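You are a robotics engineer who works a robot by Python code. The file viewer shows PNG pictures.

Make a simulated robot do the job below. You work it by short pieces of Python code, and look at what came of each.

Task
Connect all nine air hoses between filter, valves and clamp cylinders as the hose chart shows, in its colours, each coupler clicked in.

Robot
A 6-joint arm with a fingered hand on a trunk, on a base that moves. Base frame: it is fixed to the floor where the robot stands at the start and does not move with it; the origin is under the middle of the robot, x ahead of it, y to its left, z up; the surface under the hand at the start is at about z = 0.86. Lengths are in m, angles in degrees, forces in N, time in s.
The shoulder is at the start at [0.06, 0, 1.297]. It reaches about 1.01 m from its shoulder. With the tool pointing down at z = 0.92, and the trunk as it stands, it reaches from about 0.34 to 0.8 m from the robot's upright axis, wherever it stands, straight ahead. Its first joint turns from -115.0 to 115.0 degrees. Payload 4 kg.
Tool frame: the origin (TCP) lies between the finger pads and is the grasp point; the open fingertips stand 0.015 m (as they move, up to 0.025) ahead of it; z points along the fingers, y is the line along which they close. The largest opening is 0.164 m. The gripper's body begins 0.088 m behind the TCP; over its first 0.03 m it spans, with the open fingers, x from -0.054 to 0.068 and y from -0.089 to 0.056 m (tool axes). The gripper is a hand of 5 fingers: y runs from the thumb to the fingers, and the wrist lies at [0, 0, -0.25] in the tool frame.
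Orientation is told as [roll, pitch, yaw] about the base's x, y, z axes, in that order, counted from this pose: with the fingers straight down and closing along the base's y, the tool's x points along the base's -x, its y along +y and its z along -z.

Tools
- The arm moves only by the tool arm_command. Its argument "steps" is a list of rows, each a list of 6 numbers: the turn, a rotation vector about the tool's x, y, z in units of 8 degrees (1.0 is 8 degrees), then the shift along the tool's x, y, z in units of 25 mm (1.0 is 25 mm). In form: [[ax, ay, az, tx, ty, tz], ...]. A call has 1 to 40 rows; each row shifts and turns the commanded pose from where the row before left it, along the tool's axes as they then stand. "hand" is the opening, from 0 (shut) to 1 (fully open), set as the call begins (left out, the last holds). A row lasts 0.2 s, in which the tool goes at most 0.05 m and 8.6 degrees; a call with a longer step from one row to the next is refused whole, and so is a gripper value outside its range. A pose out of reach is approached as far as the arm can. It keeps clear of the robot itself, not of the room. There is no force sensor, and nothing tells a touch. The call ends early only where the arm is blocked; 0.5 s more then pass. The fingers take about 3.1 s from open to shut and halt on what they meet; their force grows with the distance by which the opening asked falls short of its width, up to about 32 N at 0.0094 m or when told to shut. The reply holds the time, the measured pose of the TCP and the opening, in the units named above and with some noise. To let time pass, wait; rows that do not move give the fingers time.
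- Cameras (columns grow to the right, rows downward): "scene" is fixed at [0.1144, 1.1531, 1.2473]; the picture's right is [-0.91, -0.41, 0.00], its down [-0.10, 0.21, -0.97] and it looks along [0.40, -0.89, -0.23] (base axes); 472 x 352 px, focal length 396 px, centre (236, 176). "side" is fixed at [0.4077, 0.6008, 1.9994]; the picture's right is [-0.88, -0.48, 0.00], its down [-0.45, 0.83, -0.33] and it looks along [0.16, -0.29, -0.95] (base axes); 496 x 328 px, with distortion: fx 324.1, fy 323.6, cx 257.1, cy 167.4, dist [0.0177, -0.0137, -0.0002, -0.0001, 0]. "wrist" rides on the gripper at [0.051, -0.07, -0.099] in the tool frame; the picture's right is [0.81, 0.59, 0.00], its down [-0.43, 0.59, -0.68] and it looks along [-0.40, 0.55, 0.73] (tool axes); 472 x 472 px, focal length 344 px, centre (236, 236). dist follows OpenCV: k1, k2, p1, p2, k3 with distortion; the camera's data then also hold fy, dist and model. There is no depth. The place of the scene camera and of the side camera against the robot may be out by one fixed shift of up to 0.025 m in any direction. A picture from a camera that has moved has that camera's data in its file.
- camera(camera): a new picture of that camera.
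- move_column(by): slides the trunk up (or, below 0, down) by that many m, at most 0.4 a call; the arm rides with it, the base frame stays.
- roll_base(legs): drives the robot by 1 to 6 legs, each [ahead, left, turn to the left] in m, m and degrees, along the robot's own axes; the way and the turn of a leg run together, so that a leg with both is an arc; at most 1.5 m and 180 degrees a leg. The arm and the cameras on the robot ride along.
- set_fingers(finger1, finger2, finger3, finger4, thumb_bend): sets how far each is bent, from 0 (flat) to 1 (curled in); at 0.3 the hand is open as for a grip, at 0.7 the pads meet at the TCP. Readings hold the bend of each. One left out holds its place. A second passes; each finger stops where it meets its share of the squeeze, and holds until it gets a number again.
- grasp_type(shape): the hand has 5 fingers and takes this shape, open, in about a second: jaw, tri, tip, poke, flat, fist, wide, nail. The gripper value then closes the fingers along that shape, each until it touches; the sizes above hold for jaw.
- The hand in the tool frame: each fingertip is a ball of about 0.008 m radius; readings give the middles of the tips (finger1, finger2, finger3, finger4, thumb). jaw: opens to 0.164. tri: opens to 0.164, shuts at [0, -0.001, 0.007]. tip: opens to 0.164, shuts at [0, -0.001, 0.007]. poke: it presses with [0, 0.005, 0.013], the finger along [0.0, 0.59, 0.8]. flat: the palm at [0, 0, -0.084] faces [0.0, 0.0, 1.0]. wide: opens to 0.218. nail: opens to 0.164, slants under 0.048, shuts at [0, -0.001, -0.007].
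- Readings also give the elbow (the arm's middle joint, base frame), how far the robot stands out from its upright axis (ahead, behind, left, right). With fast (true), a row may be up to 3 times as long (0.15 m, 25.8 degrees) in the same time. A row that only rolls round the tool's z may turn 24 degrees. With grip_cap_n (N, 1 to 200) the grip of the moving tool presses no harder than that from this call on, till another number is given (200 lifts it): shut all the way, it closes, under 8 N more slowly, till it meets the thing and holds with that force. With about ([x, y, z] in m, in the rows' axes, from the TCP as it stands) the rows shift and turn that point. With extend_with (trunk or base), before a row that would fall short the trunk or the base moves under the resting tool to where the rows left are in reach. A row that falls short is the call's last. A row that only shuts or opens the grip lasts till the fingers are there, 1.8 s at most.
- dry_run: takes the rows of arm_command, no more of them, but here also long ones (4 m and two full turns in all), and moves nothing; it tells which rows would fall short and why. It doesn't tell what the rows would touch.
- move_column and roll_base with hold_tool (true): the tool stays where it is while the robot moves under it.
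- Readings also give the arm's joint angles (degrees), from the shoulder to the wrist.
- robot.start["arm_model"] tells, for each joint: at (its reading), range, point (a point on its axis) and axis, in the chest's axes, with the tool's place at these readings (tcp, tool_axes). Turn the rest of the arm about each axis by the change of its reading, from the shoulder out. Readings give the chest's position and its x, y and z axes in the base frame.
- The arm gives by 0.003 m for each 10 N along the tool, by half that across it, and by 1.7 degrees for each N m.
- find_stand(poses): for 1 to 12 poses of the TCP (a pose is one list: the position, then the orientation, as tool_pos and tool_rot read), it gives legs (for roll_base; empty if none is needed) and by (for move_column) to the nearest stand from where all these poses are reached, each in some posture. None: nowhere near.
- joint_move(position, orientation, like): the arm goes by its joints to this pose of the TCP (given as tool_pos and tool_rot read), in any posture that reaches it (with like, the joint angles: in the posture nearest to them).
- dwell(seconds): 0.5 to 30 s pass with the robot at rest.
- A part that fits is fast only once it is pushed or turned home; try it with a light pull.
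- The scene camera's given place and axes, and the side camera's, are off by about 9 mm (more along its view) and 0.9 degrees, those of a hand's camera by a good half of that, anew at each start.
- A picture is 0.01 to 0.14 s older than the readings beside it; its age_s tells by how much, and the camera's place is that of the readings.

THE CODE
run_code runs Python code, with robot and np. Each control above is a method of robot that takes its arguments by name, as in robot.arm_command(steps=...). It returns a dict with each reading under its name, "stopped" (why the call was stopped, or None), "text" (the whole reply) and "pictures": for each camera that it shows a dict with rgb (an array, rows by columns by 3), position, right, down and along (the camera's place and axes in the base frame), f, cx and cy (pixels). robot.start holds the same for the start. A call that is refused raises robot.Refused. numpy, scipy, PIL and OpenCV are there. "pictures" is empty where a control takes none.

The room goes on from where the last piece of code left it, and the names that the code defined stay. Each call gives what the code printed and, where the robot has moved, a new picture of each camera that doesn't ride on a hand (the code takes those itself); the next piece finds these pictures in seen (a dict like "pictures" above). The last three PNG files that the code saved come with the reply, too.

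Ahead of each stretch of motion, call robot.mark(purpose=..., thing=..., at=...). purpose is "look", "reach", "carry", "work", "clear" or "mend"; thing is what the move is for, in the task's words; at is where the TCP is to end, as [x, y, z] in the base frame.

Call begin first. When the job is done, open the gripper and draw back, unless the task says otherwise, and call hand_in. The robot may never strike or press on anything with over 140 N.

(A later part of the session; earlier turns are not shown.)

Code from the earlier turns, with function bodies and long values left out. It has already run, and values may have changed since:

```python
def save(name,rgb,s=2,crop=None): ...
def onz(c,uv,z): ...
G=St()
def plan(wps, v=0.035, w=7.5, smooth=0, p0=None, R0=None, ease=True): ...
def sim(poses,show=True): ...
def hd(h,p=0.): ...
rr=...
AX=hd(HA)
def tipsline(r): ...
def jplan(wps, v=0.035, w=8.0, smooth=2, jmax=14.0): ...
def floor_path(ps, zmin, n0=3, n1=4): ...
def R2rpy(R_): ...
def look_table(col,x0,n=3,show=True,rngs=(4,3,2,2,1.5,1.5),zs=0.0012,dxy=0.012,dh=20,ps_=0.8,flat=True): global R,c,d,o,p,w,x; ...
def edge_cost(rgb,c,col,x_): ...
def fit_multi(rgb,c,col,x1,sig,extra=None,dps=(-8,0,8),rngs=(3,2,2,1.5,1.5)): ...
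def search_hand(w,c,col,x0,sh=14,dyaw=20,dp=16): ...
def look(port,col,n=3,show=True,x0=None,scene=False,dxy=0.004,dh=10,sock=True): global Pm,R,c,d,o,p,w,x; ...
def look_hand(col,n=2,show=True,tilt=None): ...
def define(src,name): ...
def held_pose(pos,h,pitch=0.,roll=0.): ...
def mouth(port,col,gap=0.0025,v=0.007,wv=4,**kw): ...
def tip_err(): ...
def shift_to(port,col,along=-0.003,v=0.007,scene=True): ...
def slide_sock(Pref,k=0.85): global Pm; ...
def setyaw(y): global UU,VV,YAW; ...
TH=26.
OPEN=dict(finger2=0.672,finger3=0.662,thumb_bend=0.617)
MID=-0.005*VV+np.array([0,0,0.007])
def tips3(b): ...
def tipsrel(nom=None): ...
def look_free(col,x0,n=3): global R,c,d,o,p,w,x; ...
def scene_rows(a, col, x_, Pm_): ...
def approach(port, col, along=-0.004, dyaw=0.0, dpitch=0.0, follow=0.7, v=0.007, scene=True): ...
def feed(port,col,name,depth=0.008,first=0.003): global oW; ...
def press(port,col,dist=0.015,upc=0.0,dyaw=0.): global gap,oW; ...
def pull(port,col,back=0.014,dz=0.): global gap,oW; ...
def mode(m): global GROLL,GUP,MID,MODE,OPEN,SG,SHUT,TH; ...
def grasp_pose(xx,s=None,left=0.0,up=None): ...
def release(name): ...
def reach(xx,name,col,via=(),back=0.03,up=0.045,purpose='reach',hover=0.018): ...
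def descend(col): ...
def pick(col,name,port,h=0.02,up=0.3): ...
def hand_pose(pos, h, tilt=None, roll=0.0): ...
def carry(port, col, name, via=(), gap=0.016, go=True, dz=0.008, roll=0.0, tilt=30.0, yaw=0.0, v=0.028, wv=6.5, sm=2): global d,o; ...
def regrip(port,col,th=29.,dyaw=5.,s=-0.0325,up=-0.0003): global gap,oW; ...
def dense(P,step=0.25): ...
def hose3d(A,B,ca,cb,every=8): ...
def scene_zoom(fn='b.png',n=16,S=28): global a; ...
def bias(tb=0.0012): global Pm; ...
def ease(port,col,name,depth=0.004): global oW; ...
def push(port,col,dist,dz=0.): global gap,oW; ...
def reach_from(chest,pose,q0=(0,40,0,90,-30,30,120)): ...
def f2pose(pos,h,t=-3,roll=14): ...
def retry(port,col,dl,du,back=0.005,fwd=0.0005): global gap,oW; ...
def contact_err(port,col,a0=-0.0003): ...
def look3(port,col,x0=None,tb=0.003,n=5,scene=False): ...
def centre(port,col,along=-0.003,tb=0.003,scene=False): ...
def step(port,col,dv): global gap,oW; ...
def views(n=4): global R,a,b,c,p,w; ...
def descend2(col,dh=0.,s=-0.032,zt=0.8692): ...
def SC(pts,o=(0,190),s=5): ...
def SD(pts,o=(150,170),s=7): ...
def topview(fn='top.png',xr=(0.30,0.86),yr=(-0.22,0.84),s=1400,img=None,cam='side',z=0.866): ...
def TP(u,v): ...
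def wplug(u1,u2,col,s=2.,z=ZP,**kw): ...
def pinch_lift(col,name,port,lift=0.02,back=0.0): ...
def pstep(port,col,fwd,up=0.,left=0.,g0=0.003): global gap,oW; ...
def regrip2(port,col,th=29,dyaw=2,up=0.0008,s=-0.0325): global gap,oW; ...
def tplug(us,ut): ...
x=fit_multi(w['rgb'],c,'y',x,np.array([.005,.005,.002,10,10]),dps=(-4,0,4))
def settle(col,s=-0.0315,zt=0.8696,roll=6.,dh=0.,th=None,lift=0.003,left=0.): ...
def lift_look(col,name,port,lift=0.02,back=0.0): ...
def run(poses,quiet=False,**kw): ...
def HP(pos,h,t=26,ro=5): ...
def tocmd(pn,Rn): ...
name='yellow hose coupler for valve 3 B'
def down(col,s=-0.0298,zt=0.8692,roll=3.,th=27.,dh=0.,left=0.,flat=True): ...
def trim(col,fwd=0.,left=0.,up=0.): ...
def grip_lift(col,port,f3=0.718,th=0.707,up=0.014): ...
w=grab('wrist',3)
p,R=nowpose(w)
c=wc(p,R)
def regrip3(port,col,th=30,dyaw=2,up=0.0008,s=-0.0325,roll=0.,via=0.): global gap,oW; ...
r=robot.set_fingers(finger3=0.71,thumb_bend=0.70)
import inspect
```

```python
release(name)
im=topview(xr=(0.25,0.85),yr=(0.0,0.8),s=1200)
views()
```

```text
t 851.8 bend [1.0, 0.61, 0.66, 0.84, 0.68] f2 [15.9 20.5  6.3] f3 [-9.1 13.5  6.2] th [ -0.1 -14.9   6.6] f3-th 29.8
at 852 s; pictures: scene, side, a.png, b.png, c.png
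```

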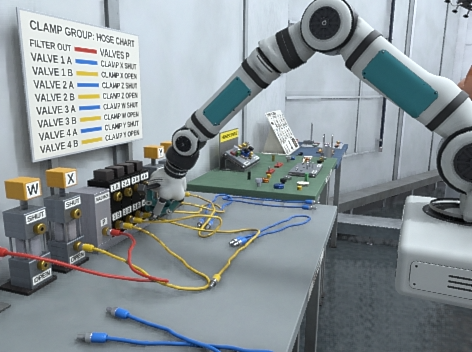

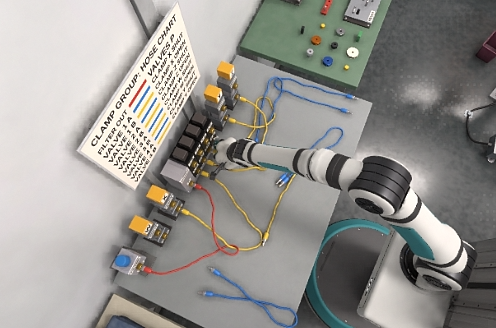

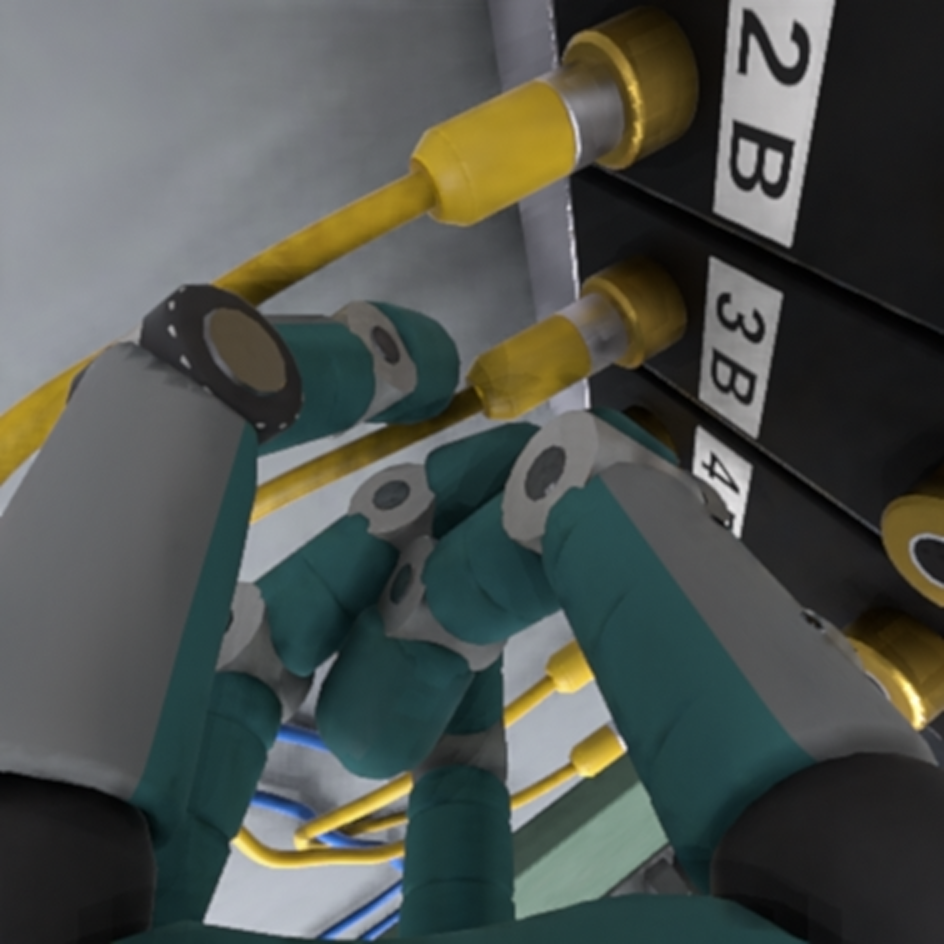

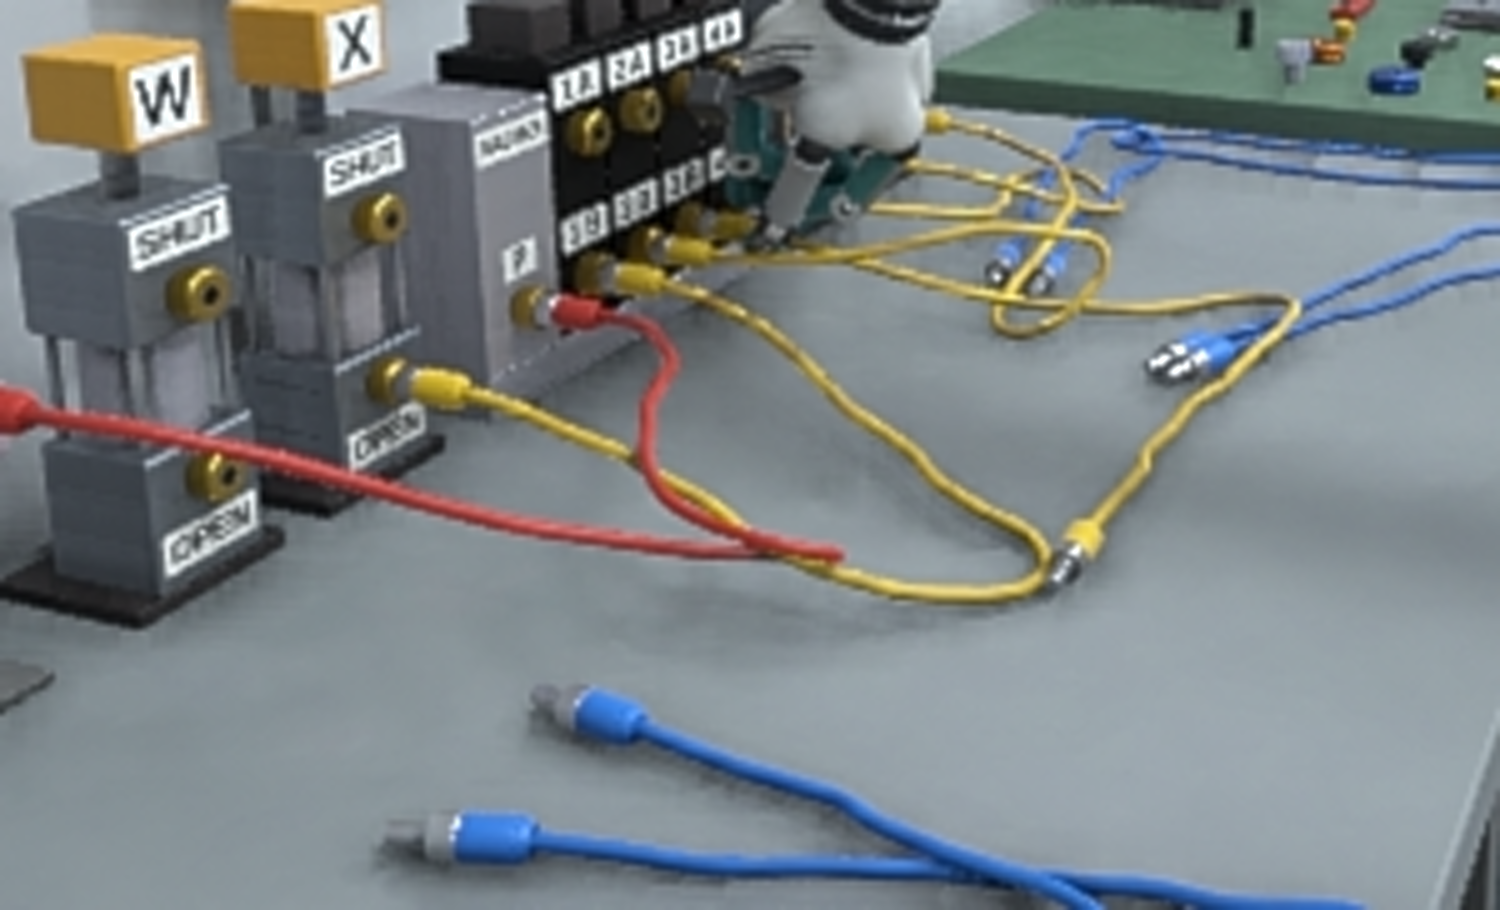

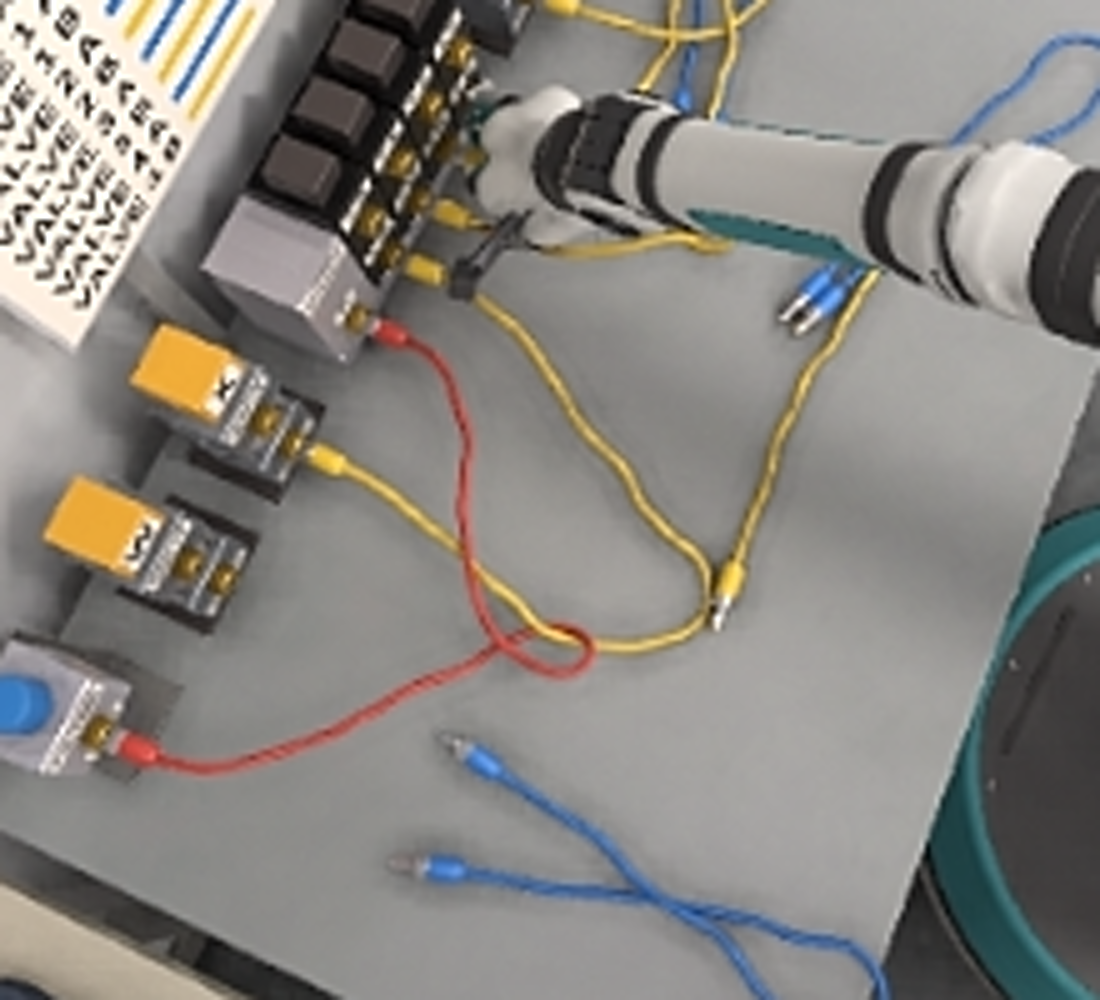

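```python
im=topview(xr=(0.35,0.80),yr=(0.15,0.75),s=1800)
print(OPEN,TH,MID)
```

```text
{'finger2': 0.61, 'finger3': 0.662, 'thumb_bend': 0.667} 28.0 [-0.0029 -0.0011  0.007 ]
at 852 s; pictures: top.png
```

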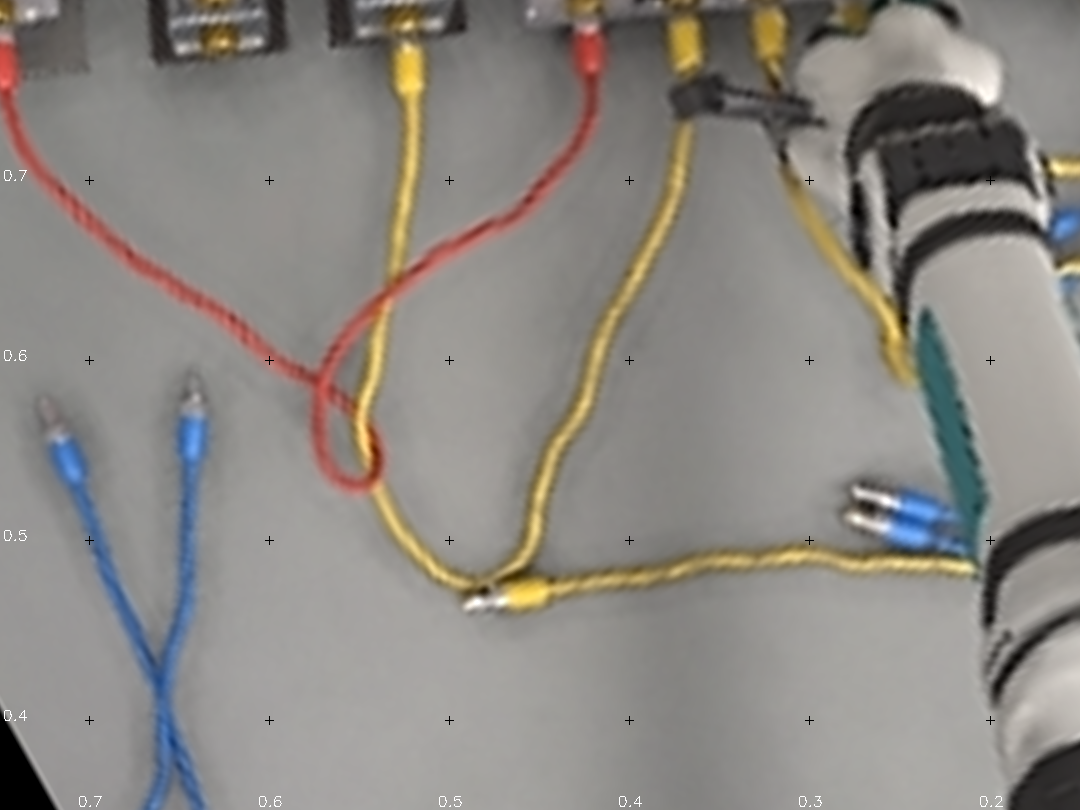

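```python
name='yellow hose coupler for clamp W OPEN'
xx=tplug((528,595),(465,604)); print(xx)
pg,Rg=hand_pose(xx[:3]-0.034*hd(xx[3])+[0,0,0.024],xx[3],27,3)
robot.mark(purpose='reach',thing=name,at=[float(v) for v in pg-[0,0,0.024]])
wps=[(G.p-AX*0.006+[0,0,0.022],G.R,0.010,'L'),(G.p-AX*0.045+[0,0,0.06],G.R,0.025,'L'),(pg+[0,0,0.05]-hd(xx[3])*0.01,Rg),(pg,Rg,0.015,'L')]
ps=floor_path(jplan(wps),0.99); Q,e=sim(ps); print(np.array([a[0] for a in ps]).round(3))
```

```text
[ 0.4678181   0.46805109  0.8685479  98.13010235  0.        ]
rows 23 qmin [  0.  24.  90. -14.  18. -52.] qmax [  2.  42. 115.  36.  54.  73.]  zmin 0.900 zmax 0.972
rows 23 min [  0.  20.   0.  90. -14.  18. -52.] max [  2.  42.   0. 115.  36.  57.  73.] end [  0.  29.   0. 115.  36.  49. -52.] err 0.0 maxstep 9.6
[[0.747 0.287 0.921]
 [0.746 0.287 0.928]
 [0.743 0.287 0.94 ]
 [0.733 0.286 0.96 ]
 [0.716 0.284 0.982]
 [0.697 0.285 0.991]
 [0.677 0.289 0.991]
 [0.657 0.297 0.99 ]
 [0.637 0.305 0.99 ]
 [0.617 0.315 0.99 ]
 [0.597 0.326 0.99 ]
 [0.578 0.338 0.99 ]
 [0.559 0.35  0.99 ]
 [0.541 0.364 0.99 ]
 [0.524 0.377 0.99 ]
 [0.508 0.391 0.99 ]
 [0.493 0.405 0.987]
 [0.481 0.418 0.977]
 [0.475 0.426 0.956]
 [0.474 0.429 0.932]
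 [0.474 0.431 0.914]
 [0.473 0.433 0.904]
 [0.473 0.434 0.9  ]]
at 852 s; pictures: none, as the robot has not moved
```

```python
r=run(ps); tipsline(r); look_table('y',xx,dxy=0.008,dh=12,zs=0.002,ps_=3); print(x); print(tipsrel().round(1)); save('b.png',w['rgb'],2)
```

```text
t 856.7 stopped None pos [0.4759, 0.4343, 0.8982] err mm [ 2.7  0.2 -2. ] deg [0.2 0.1 0. ] q [0.5, 29.5, 0.0, 114.4, 36.1, 49.4, -52.9]
t 856.7 bend [1.0, 0.61, 0.66, 0.84, 0.67] f2 [15.9 20.5  6.3] f3 [-9.8 13.7  6.1] th [ -0.1 -15.6   7.3] f3-th 30.9
off [ 2.5  1.  -1.8] fit [0.4702 0.4727 0.8684] [101.8   3.3] {'s': (20, 0.01), 'f': (15, 0.01), 'h': (8, 0.03), 'c': (12, -0.4), 'n': (18, 0.02), 'e': (10, -0.15), 't': (1, 0.66)} sd [0.17 0.2  0.37 0.4  0.73]
a.png crop (90, 20, 400, 300) s 3
[  0.4702125    0.47274705   0.86840816 101.79395592   3.31609445]
[[-15.1 -13.8  34.3]
 [-39.4 -13.2  23.6]
 [-36.7  17.6  24.2]]
at 857 s; pictures: scene, side, a.png, b.png
```

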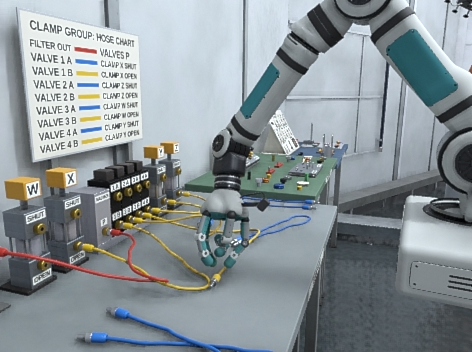

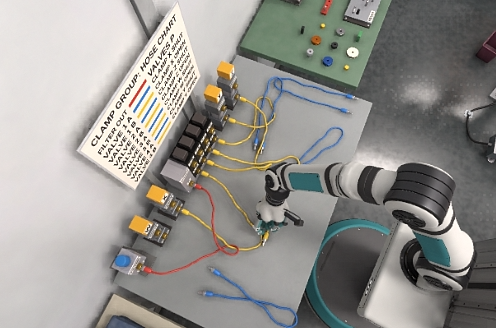

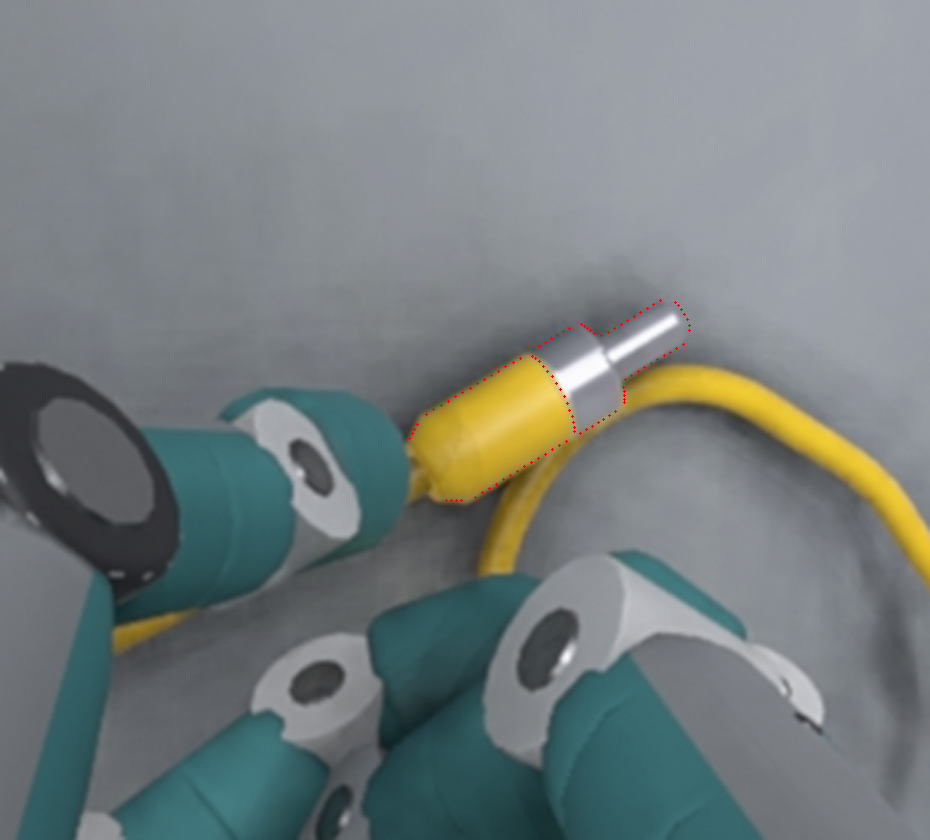

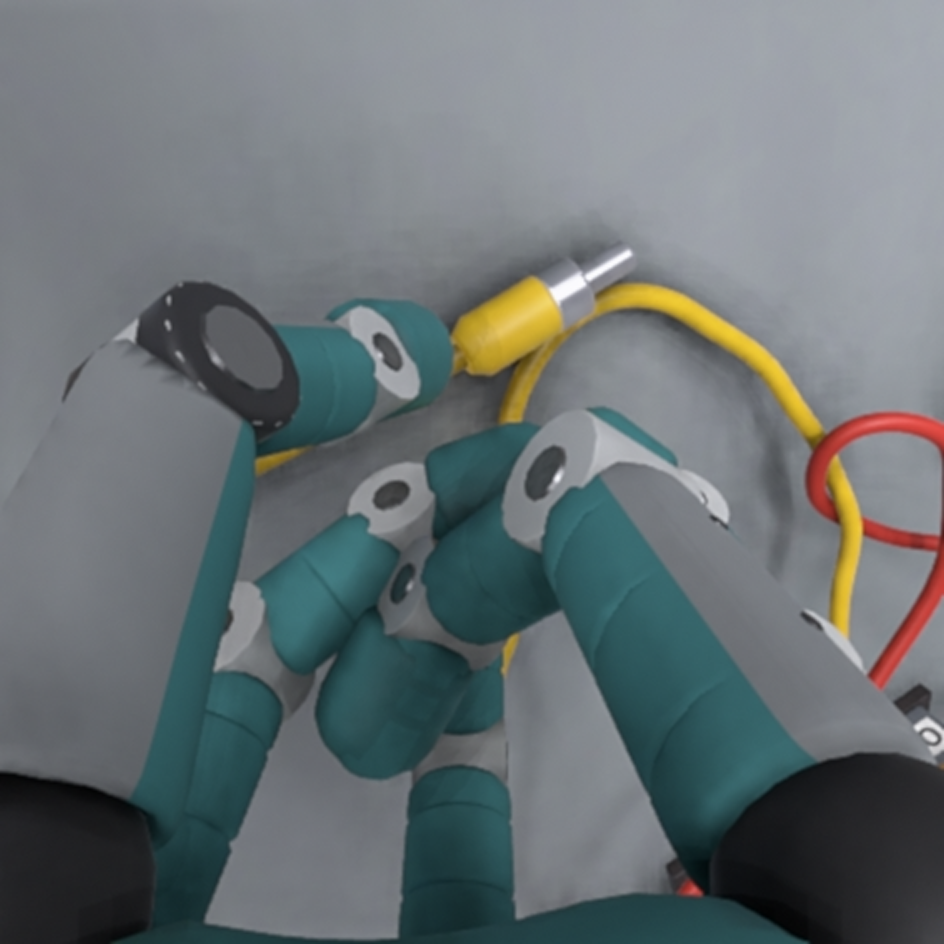

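```python
dd=hd(x[3]); lf=np.cross([0,0,1.],dd)
for u in [(510,660),(512,420),(525,370),(560,328),(620,296),(265,463),(295,453)]:
    q=onz(c,np.array(u)/2,0.8652); print(u,q.round(4),'s %.1f left %.1f'%((q-x[:3])@dd*1e3,(q-x[:3])@lf*1e3))
```

```text
(510, 660) [0.5809 0.4428 0.8652] s -51.9 left -102.3
(512, 420) [0.4979 0.4599 0.8652] s -18.2 left -24.5
(525, 370) [0.4859 0.466  0.8652] s -9.8 left -14.0
(560, 328) [0.4789 0.4772 0.8652] s 2.6 left -9.4
(620, 296) [0.4769 0.495  0.8652] s 20.5 left -11.1
(265, 463) [0.4823 0.4003 0.8652] s -73.4 left 3.0
(295, 453) [0.4828 0.4071 0.8652] s -66.9 left 1.1
at 857 s; pictures: none, as the robot has not moved
```

```python
down('y',s=-0.030,zt=0.8690,roll=4)
```

```text
t 858.4 stopped None pos [0.4765, 0.4425, 0.8782] err mm [ 1.9  0.4 -0.3] deg [ 0.4  0.1 -0.4] q [-0.9, 33.2, 0.0, 112.0, 35.0, 49.4, -54.0]
t 858.4 bend [1.0, 0.61, 0.67, 0.84, 0.67] f2 [15.9 20.5  6.3] f3 [-9.  13.1  6.1] th [ -0.1 -15.6   7.3] f3-th 30.1
off [ 2.1  1.  -0.5] fit [0.4695 0.4726 0.8685] [101.1   1.8] {'s': (20, -0.03), 'f': (15, 0.02), 'h': (8, -0.04), 'c': (12, 0.67), 'n': (17, -0.03), 'e': (10, -0.09), 't': (3, 0.14)} sd [0.14 0.18 0.3  0.3  0.5 ]
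a.png crop (90, 20, 400, 300) s 3
[[-31.4, -16.0, 2.0], [-31.4, 14.0, 2.8]] [[-31.7, -15.4, 0.9], [-31.2, 13.2, 3.2]] z 0.8704
at 858 s; pictures: scene, side, a.png
```

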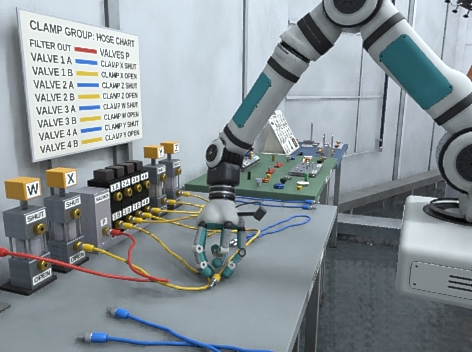

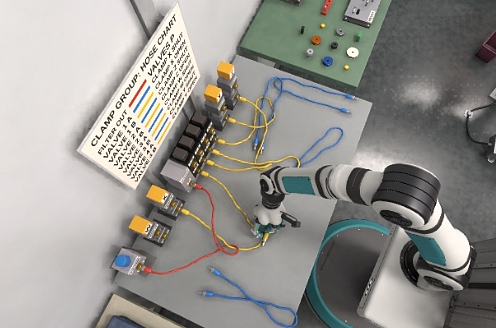

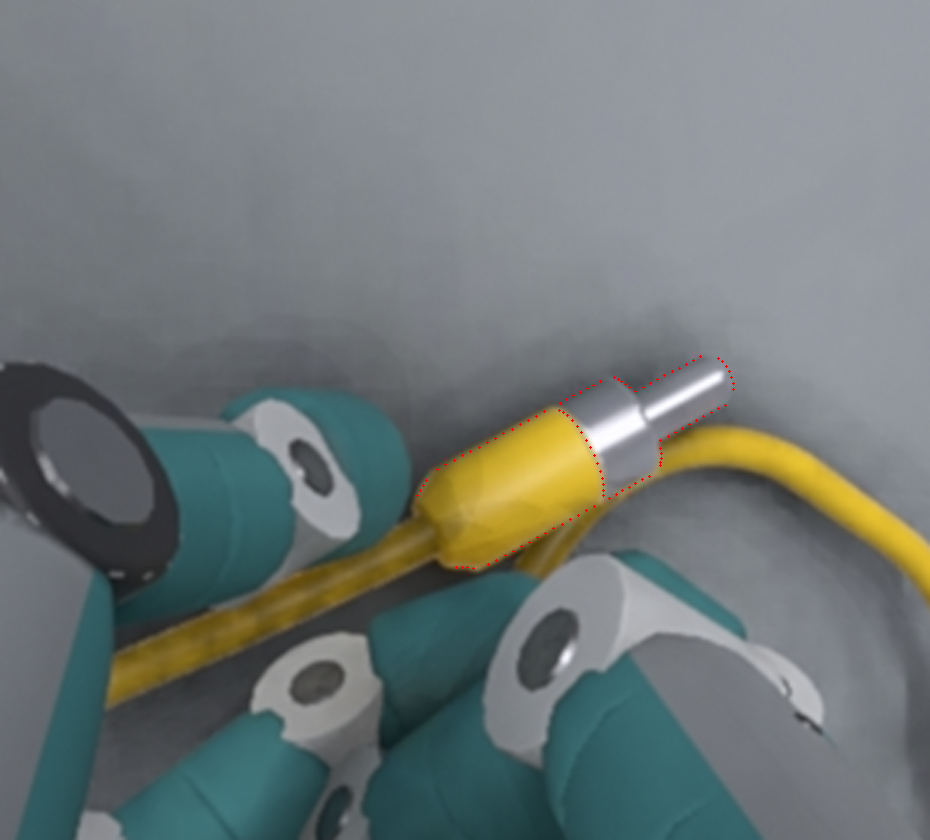

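```python
dd=hd(x[3]); lf=np.cross([0,0,1.],dd)
r=run(plan([(G.p+dd*0.0012+lf*0.0007+[0,0,-0.0007],G.R,0.002)])); tipsline(r)
grip_lift('y','WO')
```

```text
t 859.1 stopped None pos [0.4765, 0.4427, 0.8778] err mm [ 2.8 -0.4  0. ] deg [ 0.2 -0.1 -0.5] q [-0.9, 33.1, 0.0, 112.2, 35.1, 49.2, -54.1]
t 859.1 bend [1.0, 0.61, 0.66, 0.84, 0.67] f2 [15.9 20.5  6.3] f3 [-9.  13.1  6.1] th [ -0.1 -15.6   7.3] f3-th 30.1
t 860.4 bend [1.0, 0.61, 0.7, 0.84, 0.7] f2 [15.9 20.5  6.3] f3 [-6.   5.   6.5] th [  0.  -10.    6.9] f3-th 16.2
t 861.6 stopped None pos [0.4762, 0.4432, 0.8901] err mm [ 2.5  0.1 -1.7] deg [ 0.1  0.  -0.3] q [-1.0, 31.6, 0.0, 112.3, 34.3, 50.5, -52.9]
t 861.6 bend [1.0, 0.61, 0.69, 0.84, 0.71] f2 [15.9 20.5  6.3] f3 [-6.2  4.9  7.7] th [ 0.7 -7.   5.3] f3-th 14.0
costs [(59.8, np.float64(-10.2)), (59.8, np.float64(-10.2)), (59.9, np.float64(-10.2)), (60.3, np.float64(-10.2)), (60.3, np.float64(-10.2))] fit [0.4693 0.4742 0.8736] [100.8 -10.2] {'s': (22, -0.02), 'f': (15, 0.06), 'h': (2, -0.4), 'c': (13, 0.03), 'n': (17, 0.05), 'e': (9, -0.6), 't': (7, 0.2)} sd [0.22 0.29 0.49 0.22 0.37]
inhand [18.7  6.7 28.8] tilt 37.0 yaw -1.3
f2 s -11.9 left -14.2 up 18.9 (23.7); f3 s -31.9 left -6.7 up 2.3 (7.0); th s -31.4 left 6.8 up 5.9 (9.0);
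at 862 s; pictures: scene, side, a.png, c.png
```

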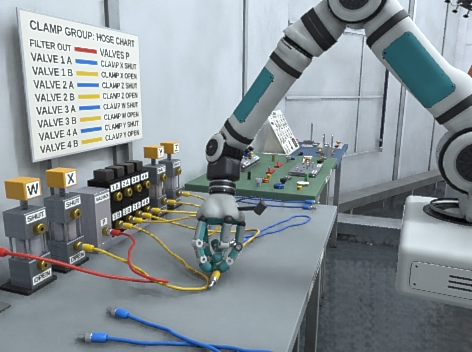

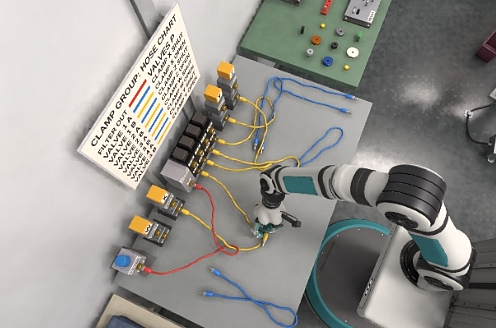

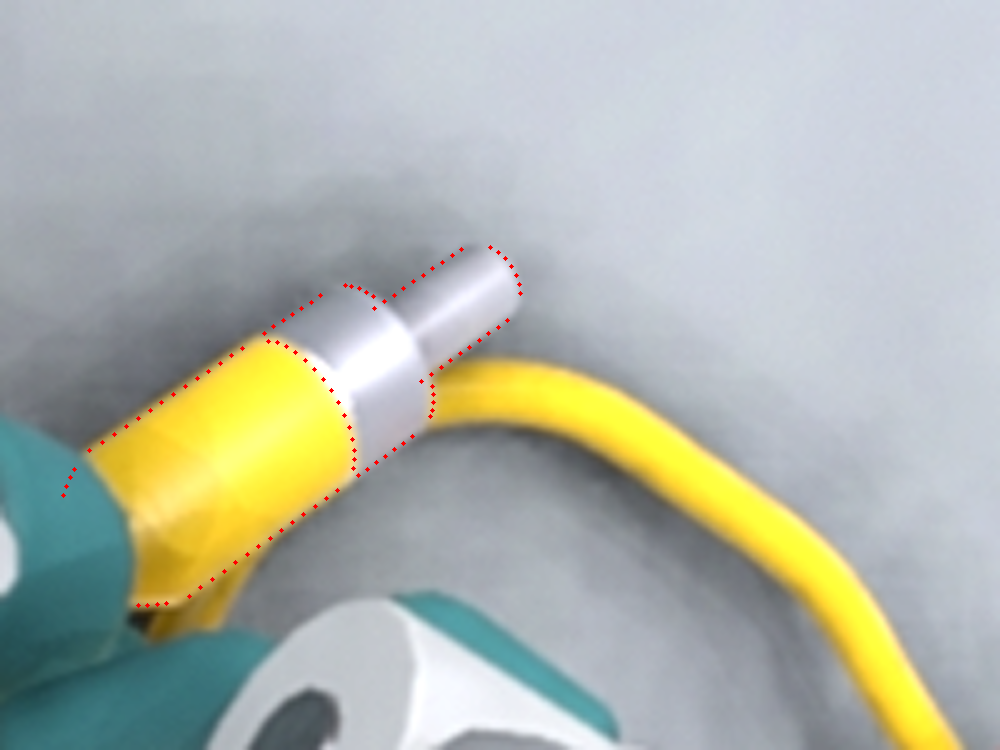

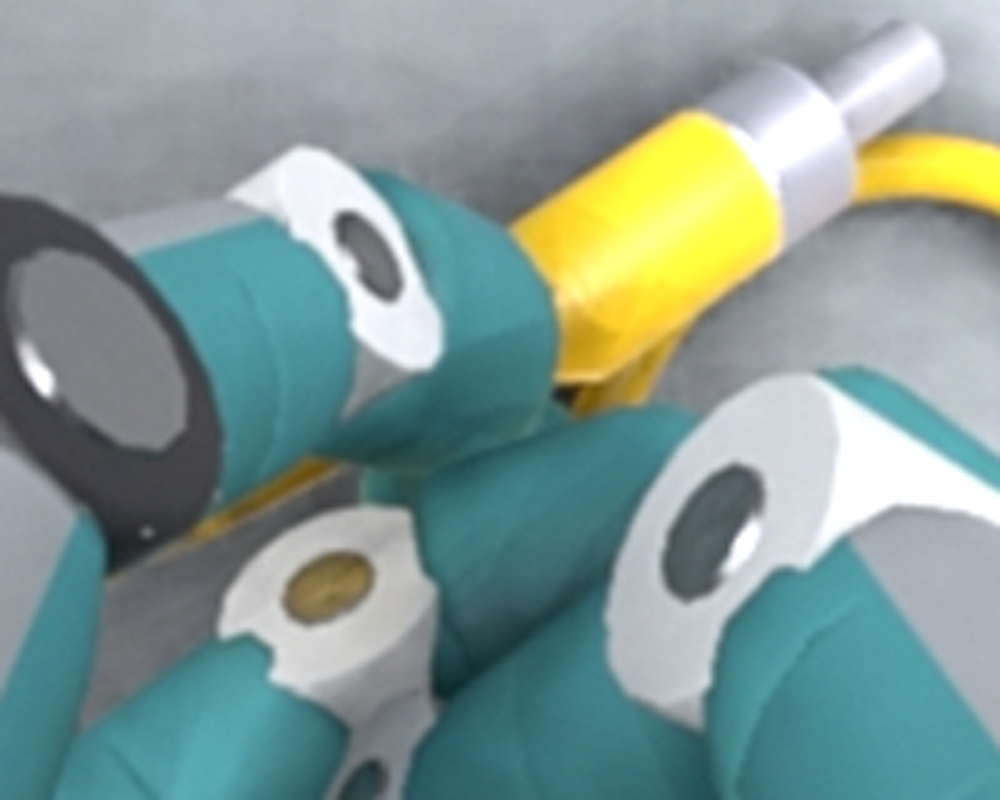

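```python
robot.mark(purpose='mend',thing=name,at=[0.50,0.444,0.888])
M0=p+R@MID; print(M0)
wp=[tocmd(*hand_pose(M0+[0.002,0,0.009],100,27,4))+(0.005,),tocmd(*hand_pose([0.4985,0.4445,0.8915],95,27,3))+(0.008,),tocmd(*hand_pose([0.5005,0.4445,0.8805],95,27,2))+(0.005,)]
r=run(plan(wp,smooth=0.7)); tipsline(r); look_hand('y',tilt=36); save('b.png',w['rgb'],2)
```

```text
[0.47516122 0.44439906 0.882715  ]
t 863.8 stopped None pos [0.5015, 0.4436, 0.8885] err mm [ 2.8  0.5 -1.1] deg [0.1 0.2 0.1] q [-0.5, 32.3, 0.0, 111.2, 37.6, 47.4, -50.8]
t 863.8 bend [1.0, 0.61, 0.71, 0.84, 0.71] f2 [15.9 20.5  6.3] f3 [-4.6  2.3  6.8] th [ 0.  -8.5  6.3] f3-th 11.7
costs [(33.1, np.float64(6.2)), (33.1, np.float64(6.3)), (35.6, np.float64(5.8)), (86.8, np.float64(9.0)), (117.4, np.float64(-23.0))] fit [0.485  0.4756 0.8748] [99.7  6.2] {'s': (23, -0.0), 'f': (15, -0.08), 'h': (5, 0.2), 'c': (14, -0.25), 'n': (20, -0.13), 'e': (10, 0.2), 't': (7, -0.07)} sd [0.14 0.18 0.31 0.19 0.38]
inhand [25.3 -5.3 27.5] tilt 20.9 yaw 4.6
f2 s -10.7 left -26.6 up 19.4 (33.0); f3 s -33.0 left -13.9 up 10.0 (17.1); th s -31.3 left -2.3 up 10.8 (11.1);
at 864 s; pictures: scene, side, a.png, b.png
```

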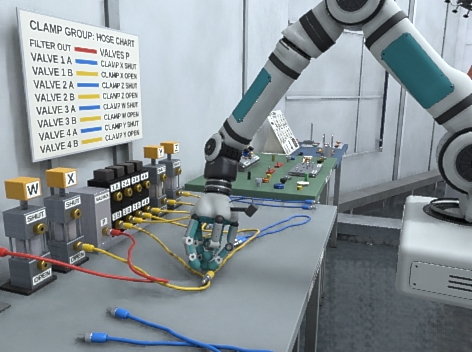

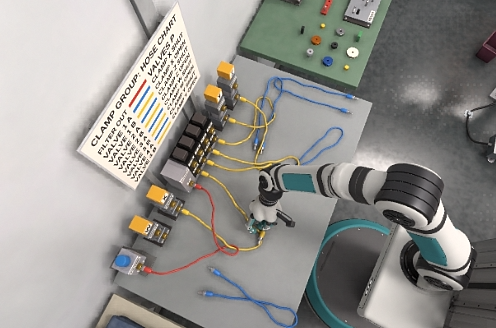

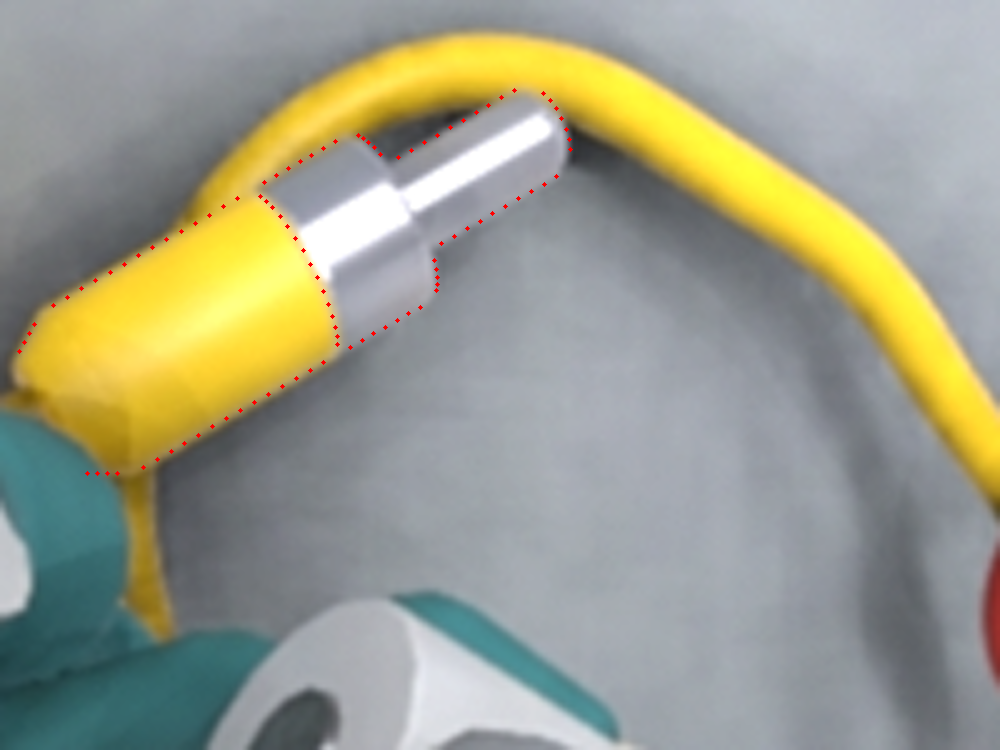

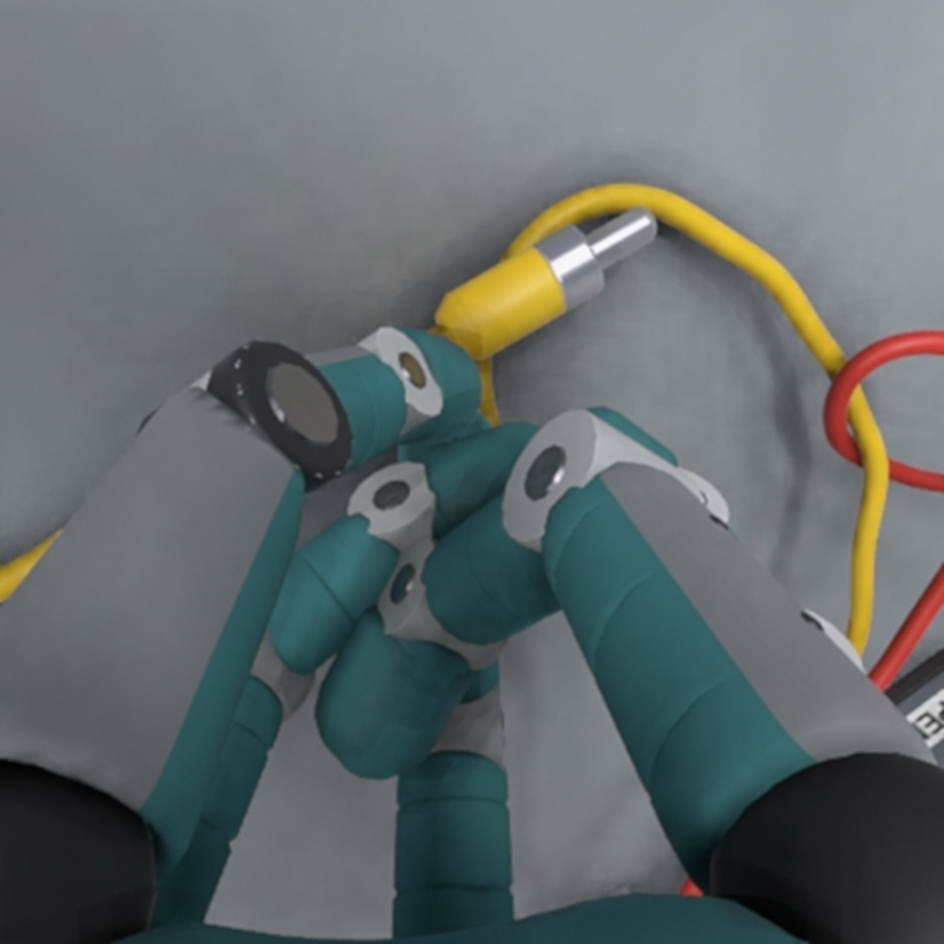

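```python
r=run(plan([(G.p+np.cross([0,0,1.],hd(x[3]))*0.004+[0,0,0.003],G.R,0.005)]))
r=robot.set_fingers(finger3=OPEN['finger3'],thumb_bend=OPEN['thumb_bend']); G.last=r; tipsline(r)
look_table('y',x,dxy=0.005,dh=8,zs=0.004,ps_=8,flat=False); print(tipsrel().round(1))
```

```text
t 864.5 stopped None pos [0.4965, 0.4431, 0.8919] err mm [ 1.7  0.7 -0.7] deg [ 0.   0.1 -0. ] q [-0.4, 31.5, 0.0, 112.0, 37.6, 47.4, -50.8]
t 865.8 bend [1.0, 0.61, 0.66, 0.84, 0.66] f2 [15.9 20.5  6.3] f3 [-9.8 13.1  6.8] th [ -0.1 -15.4   4.9] f3-th 30.2
off [ 2.3  1.4 -0.7] fit [0.484  0.4752 0.8747] [99.8  6.1] {'s': (23, 0.02), 'f': (15, -0.06), 'h': (6, 0.14), 'c': (14, -0.28), 'n': (20, -0.19), 'e': (10, 0.18), 't': (7, -0.18)} sd [0.15 0.18 0.31 0.22 0.41]
a.png crop (90, 20, 400, 300) s 3
[[-10.  -24.   21.9]
 [-34.8 -22.6  12. ]
 [-32.6   7.4  14.7]]
at 866 s; pictures: scene, side, a.png
```

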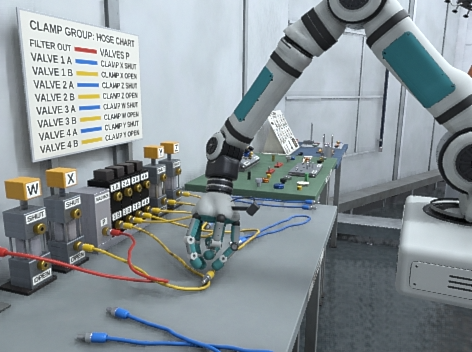

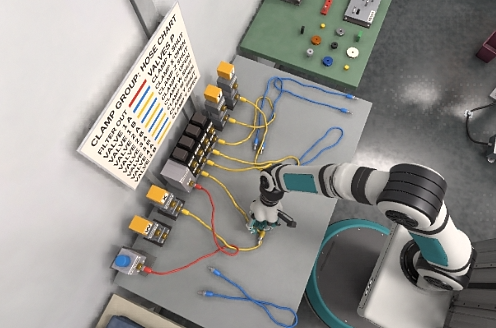

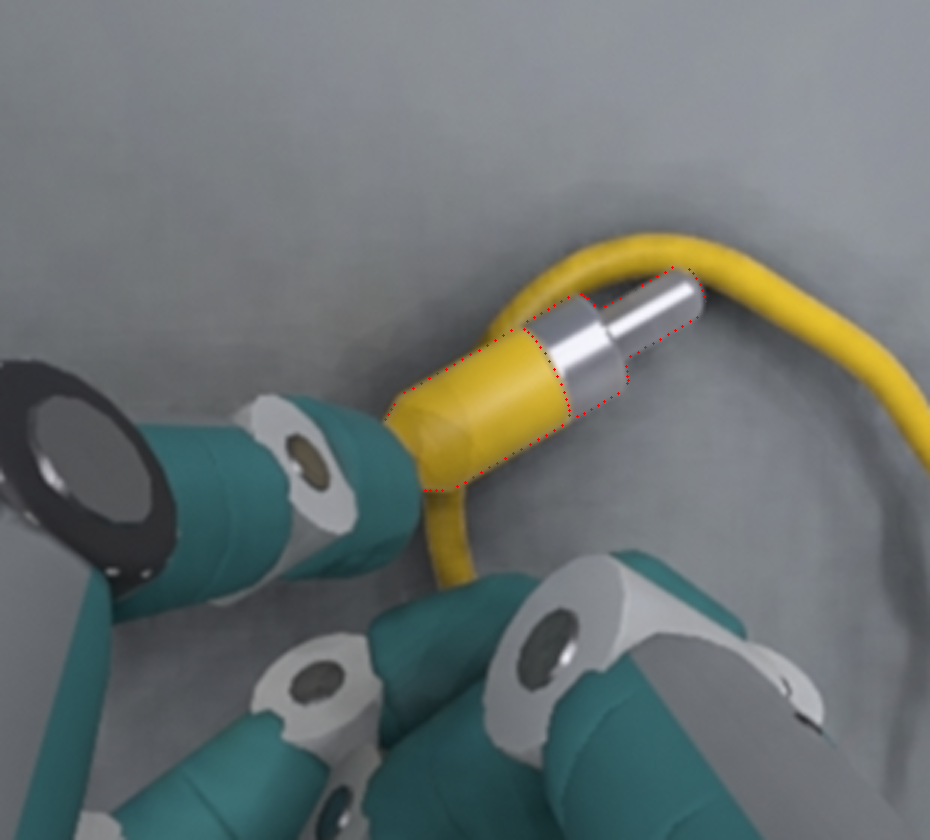

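```python
dd=hd(x[3]); lf=np.cross([0,0,1.],dd)
for u in [(241.7,213.3),(238.3,186),(258,129)]:
    q=onz(c,np.array(u),0.8652); print(u,q.round(4),'s %.1f left %.1f'%((q-x[:3])@dd*1e3,(q-x[:3])@lf*1e3))
rr=robot.camera(camera='wrist'); tipsline(rr)
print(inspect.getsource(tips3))
```

```text
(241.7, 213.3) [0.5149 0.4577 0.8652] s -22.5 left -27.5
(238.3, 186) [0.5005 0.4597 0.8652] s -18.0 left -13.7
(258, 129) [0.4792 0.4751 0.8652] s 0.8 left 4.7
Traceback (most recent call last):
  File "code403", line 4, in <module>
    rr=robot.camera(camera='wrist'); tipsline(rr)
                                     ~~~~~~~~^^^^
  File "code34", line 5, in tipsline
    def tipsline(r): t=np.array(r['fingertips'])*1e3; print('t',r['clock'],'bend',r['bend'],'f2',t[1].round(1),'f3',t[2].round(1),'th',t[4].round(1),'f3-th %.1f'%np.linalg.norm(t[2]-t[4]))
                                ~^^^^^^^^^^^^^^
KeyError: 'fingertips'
at 866 s; pictures: none, as the robot has not moved
```

```python
robot.mark(purpose='reach',thing=name,at=[0.490,0.445,0.877])
M=x[:3]-0.0298*hd(x[3]); M[2]=0.8692
pg,Rg=tocmd(*hand_pose(M,x[3],27,2.5))
r=run(plan([(pg+[0,0,0.012],Rg,0.006),(pg,Rg,0.004)],smooth=0.7)); tipsline(r)
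look_table('y',x,dxy=0.004,dh=5,zs=0.003,ps_=6,flat=False); print(tipsrel().round(1)[1:].tolist(),tipsrel(OPEN).round(1)[1:].tolist(),'z',(p+R@MID)[2].round(4))
```

```text
t 867.5 stopped None pos [0.4928, 0.4444, 0.8773] err mm [ 5.5  0.4 -0.3] deg [ 0.3 -0.1 -0.2] q [-0.6, 33.7, 0.0, 111.2, 37.1, 48.1, -54.6]
t 867.5 bend [1.0, 0.61, 0.67, 0.84, 0.66] f2 [15.9 20.5  6.3] f3 [-7.9 12.4  6. ] th [ -0.4 -16.4   5.9] f3-th 29.8
off [ 4.7  0.7 -0.4] fit [0.4849 0.4745 0.8748] [99.2  5.1] {'s': (21, 0.22), 'f': (15, -0.12), 'h': (4, -0.23), 'c': (13, -0.27), 'n': (20, -0.04), 'e': (10, 0.19), 't': (7, -0.06)} sd [0.17 0.21 0.31 0.21 0.33]
a.png crop (90, 20, 400, 300) s 3
[[-31.3, -16.2, -2.4], [-33.1, 13.5, -1.8]] [[-32.4, -16.6, -4.0], [-31.8, 12.1, -2.5]] z 0.8695
at 867 s; pictures: scene, side, a.png
```

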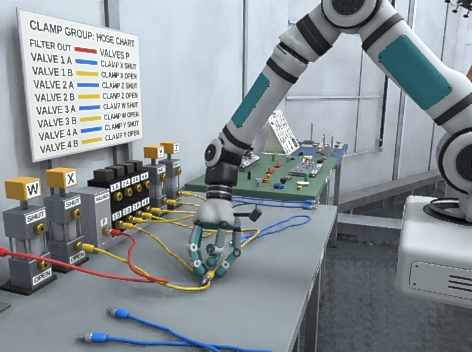

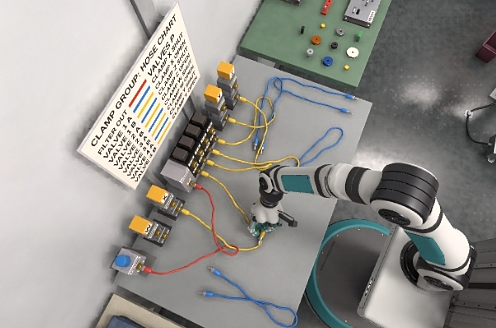

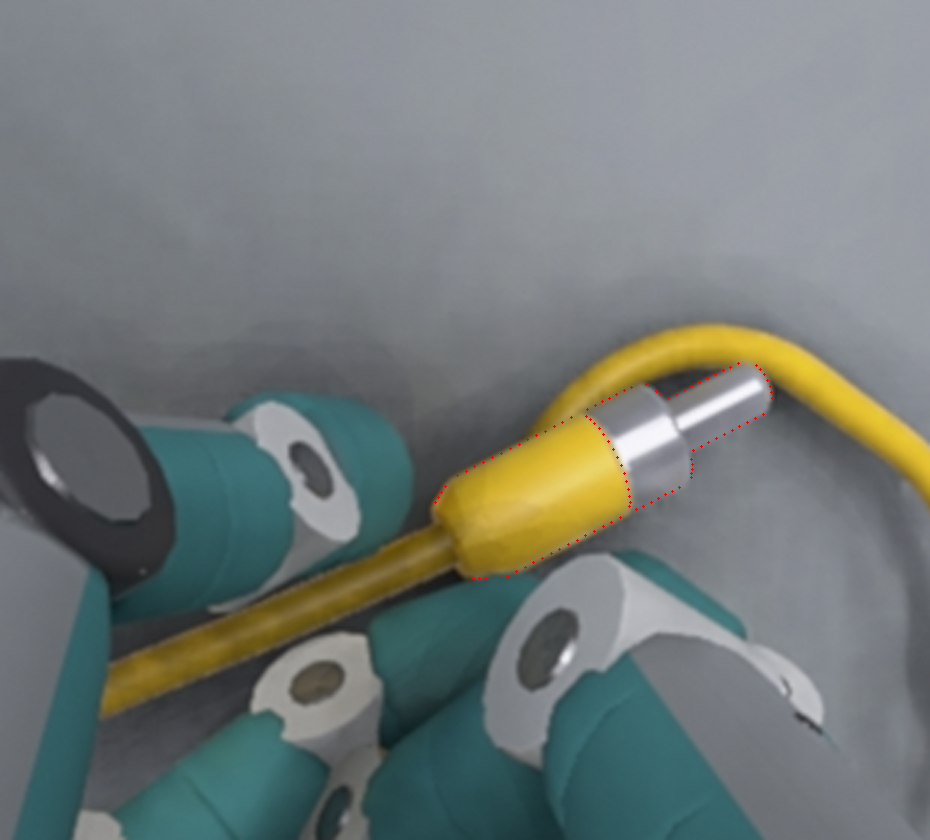

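```python
dd=hd(x[3]); lf=np.cross([0,0,1.],dd)
r=run(plan([(G.p+dd*0.0015+[0,0,0.0007],G.R,0.002)])); tipsline(r)
grip_lift('y','WO')
```

```text
t 868.2 stopped None pos [0.4903, 0.4447, 0.8787] err mm [ 3.3 -0.8  0.4] deg [ 0.4 -0.1 -0.2] q [-0.8, 33.5, 0.0, 111.3, 37.1, 48.0, -54.4]
t 868.2 bend [1.0, 0.61, 0.66, 0.84, 0.67] f2 [15.9 20.5  6.3] f3 [-10.3  12.3   6.7] th [ -0.4 -16.4   5.9] f3-th 30.4
t 869.5 bend [1.0, 0.61, 0.69, 0.84, 0.7] f2 [15.9 20.5  6.3] f3 [-6.   6.6  8.5] th [  0.  -11.8   8.4] f3-th 19.4
t 870.9 stopped None pos [0.4913, 0.4457, 0.8909] err mm [ 4.3  0.2 -1.4] deg [ 0.4  0.1 -0.2] q [-0.8, 31.9, 0.0, 111.6, 36.3, 49.3, -53.3]
t 870.9 bend [1.0, 0.6, 0.66, 0.84, 0.77] f2 [14.9 22.9  7.3] f3 [-2.7  9.7 10.7] th [-0.3 -0.9  2.7] f3-th 13.5
costs [(64.6, np.float64(1.4)), (65.1, np.float64(1.5)), (65.3, np.float64(1.5)), (65.7, np.float64(1.3)), (66.2, np.float64(1.3))] fit [0.4875 0.4738 0.8946] [113.3   1.4] {'s': (14, 0.05), 'f': (15, -0.06), 'h': (0, None), 'c': (13, -0.16), 'n': (17, -0.11), 'e': (8, 0.51), 't': (7, -0.02)} sd [0.31 0.38 0.55 0.41 0.58]
inhand [24.5 10.   9.3] tilt 26.4 yaw 13.8
f2 s -9.0 left -13.5 up -0.5 (13.5); f3 s -24.0 left -2.5 up -12.8 (13.0); th s -25.7 left 9.0 up -6.1 (10.9);
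at 871 s; pictures: scene, side, a.png, c.png
```

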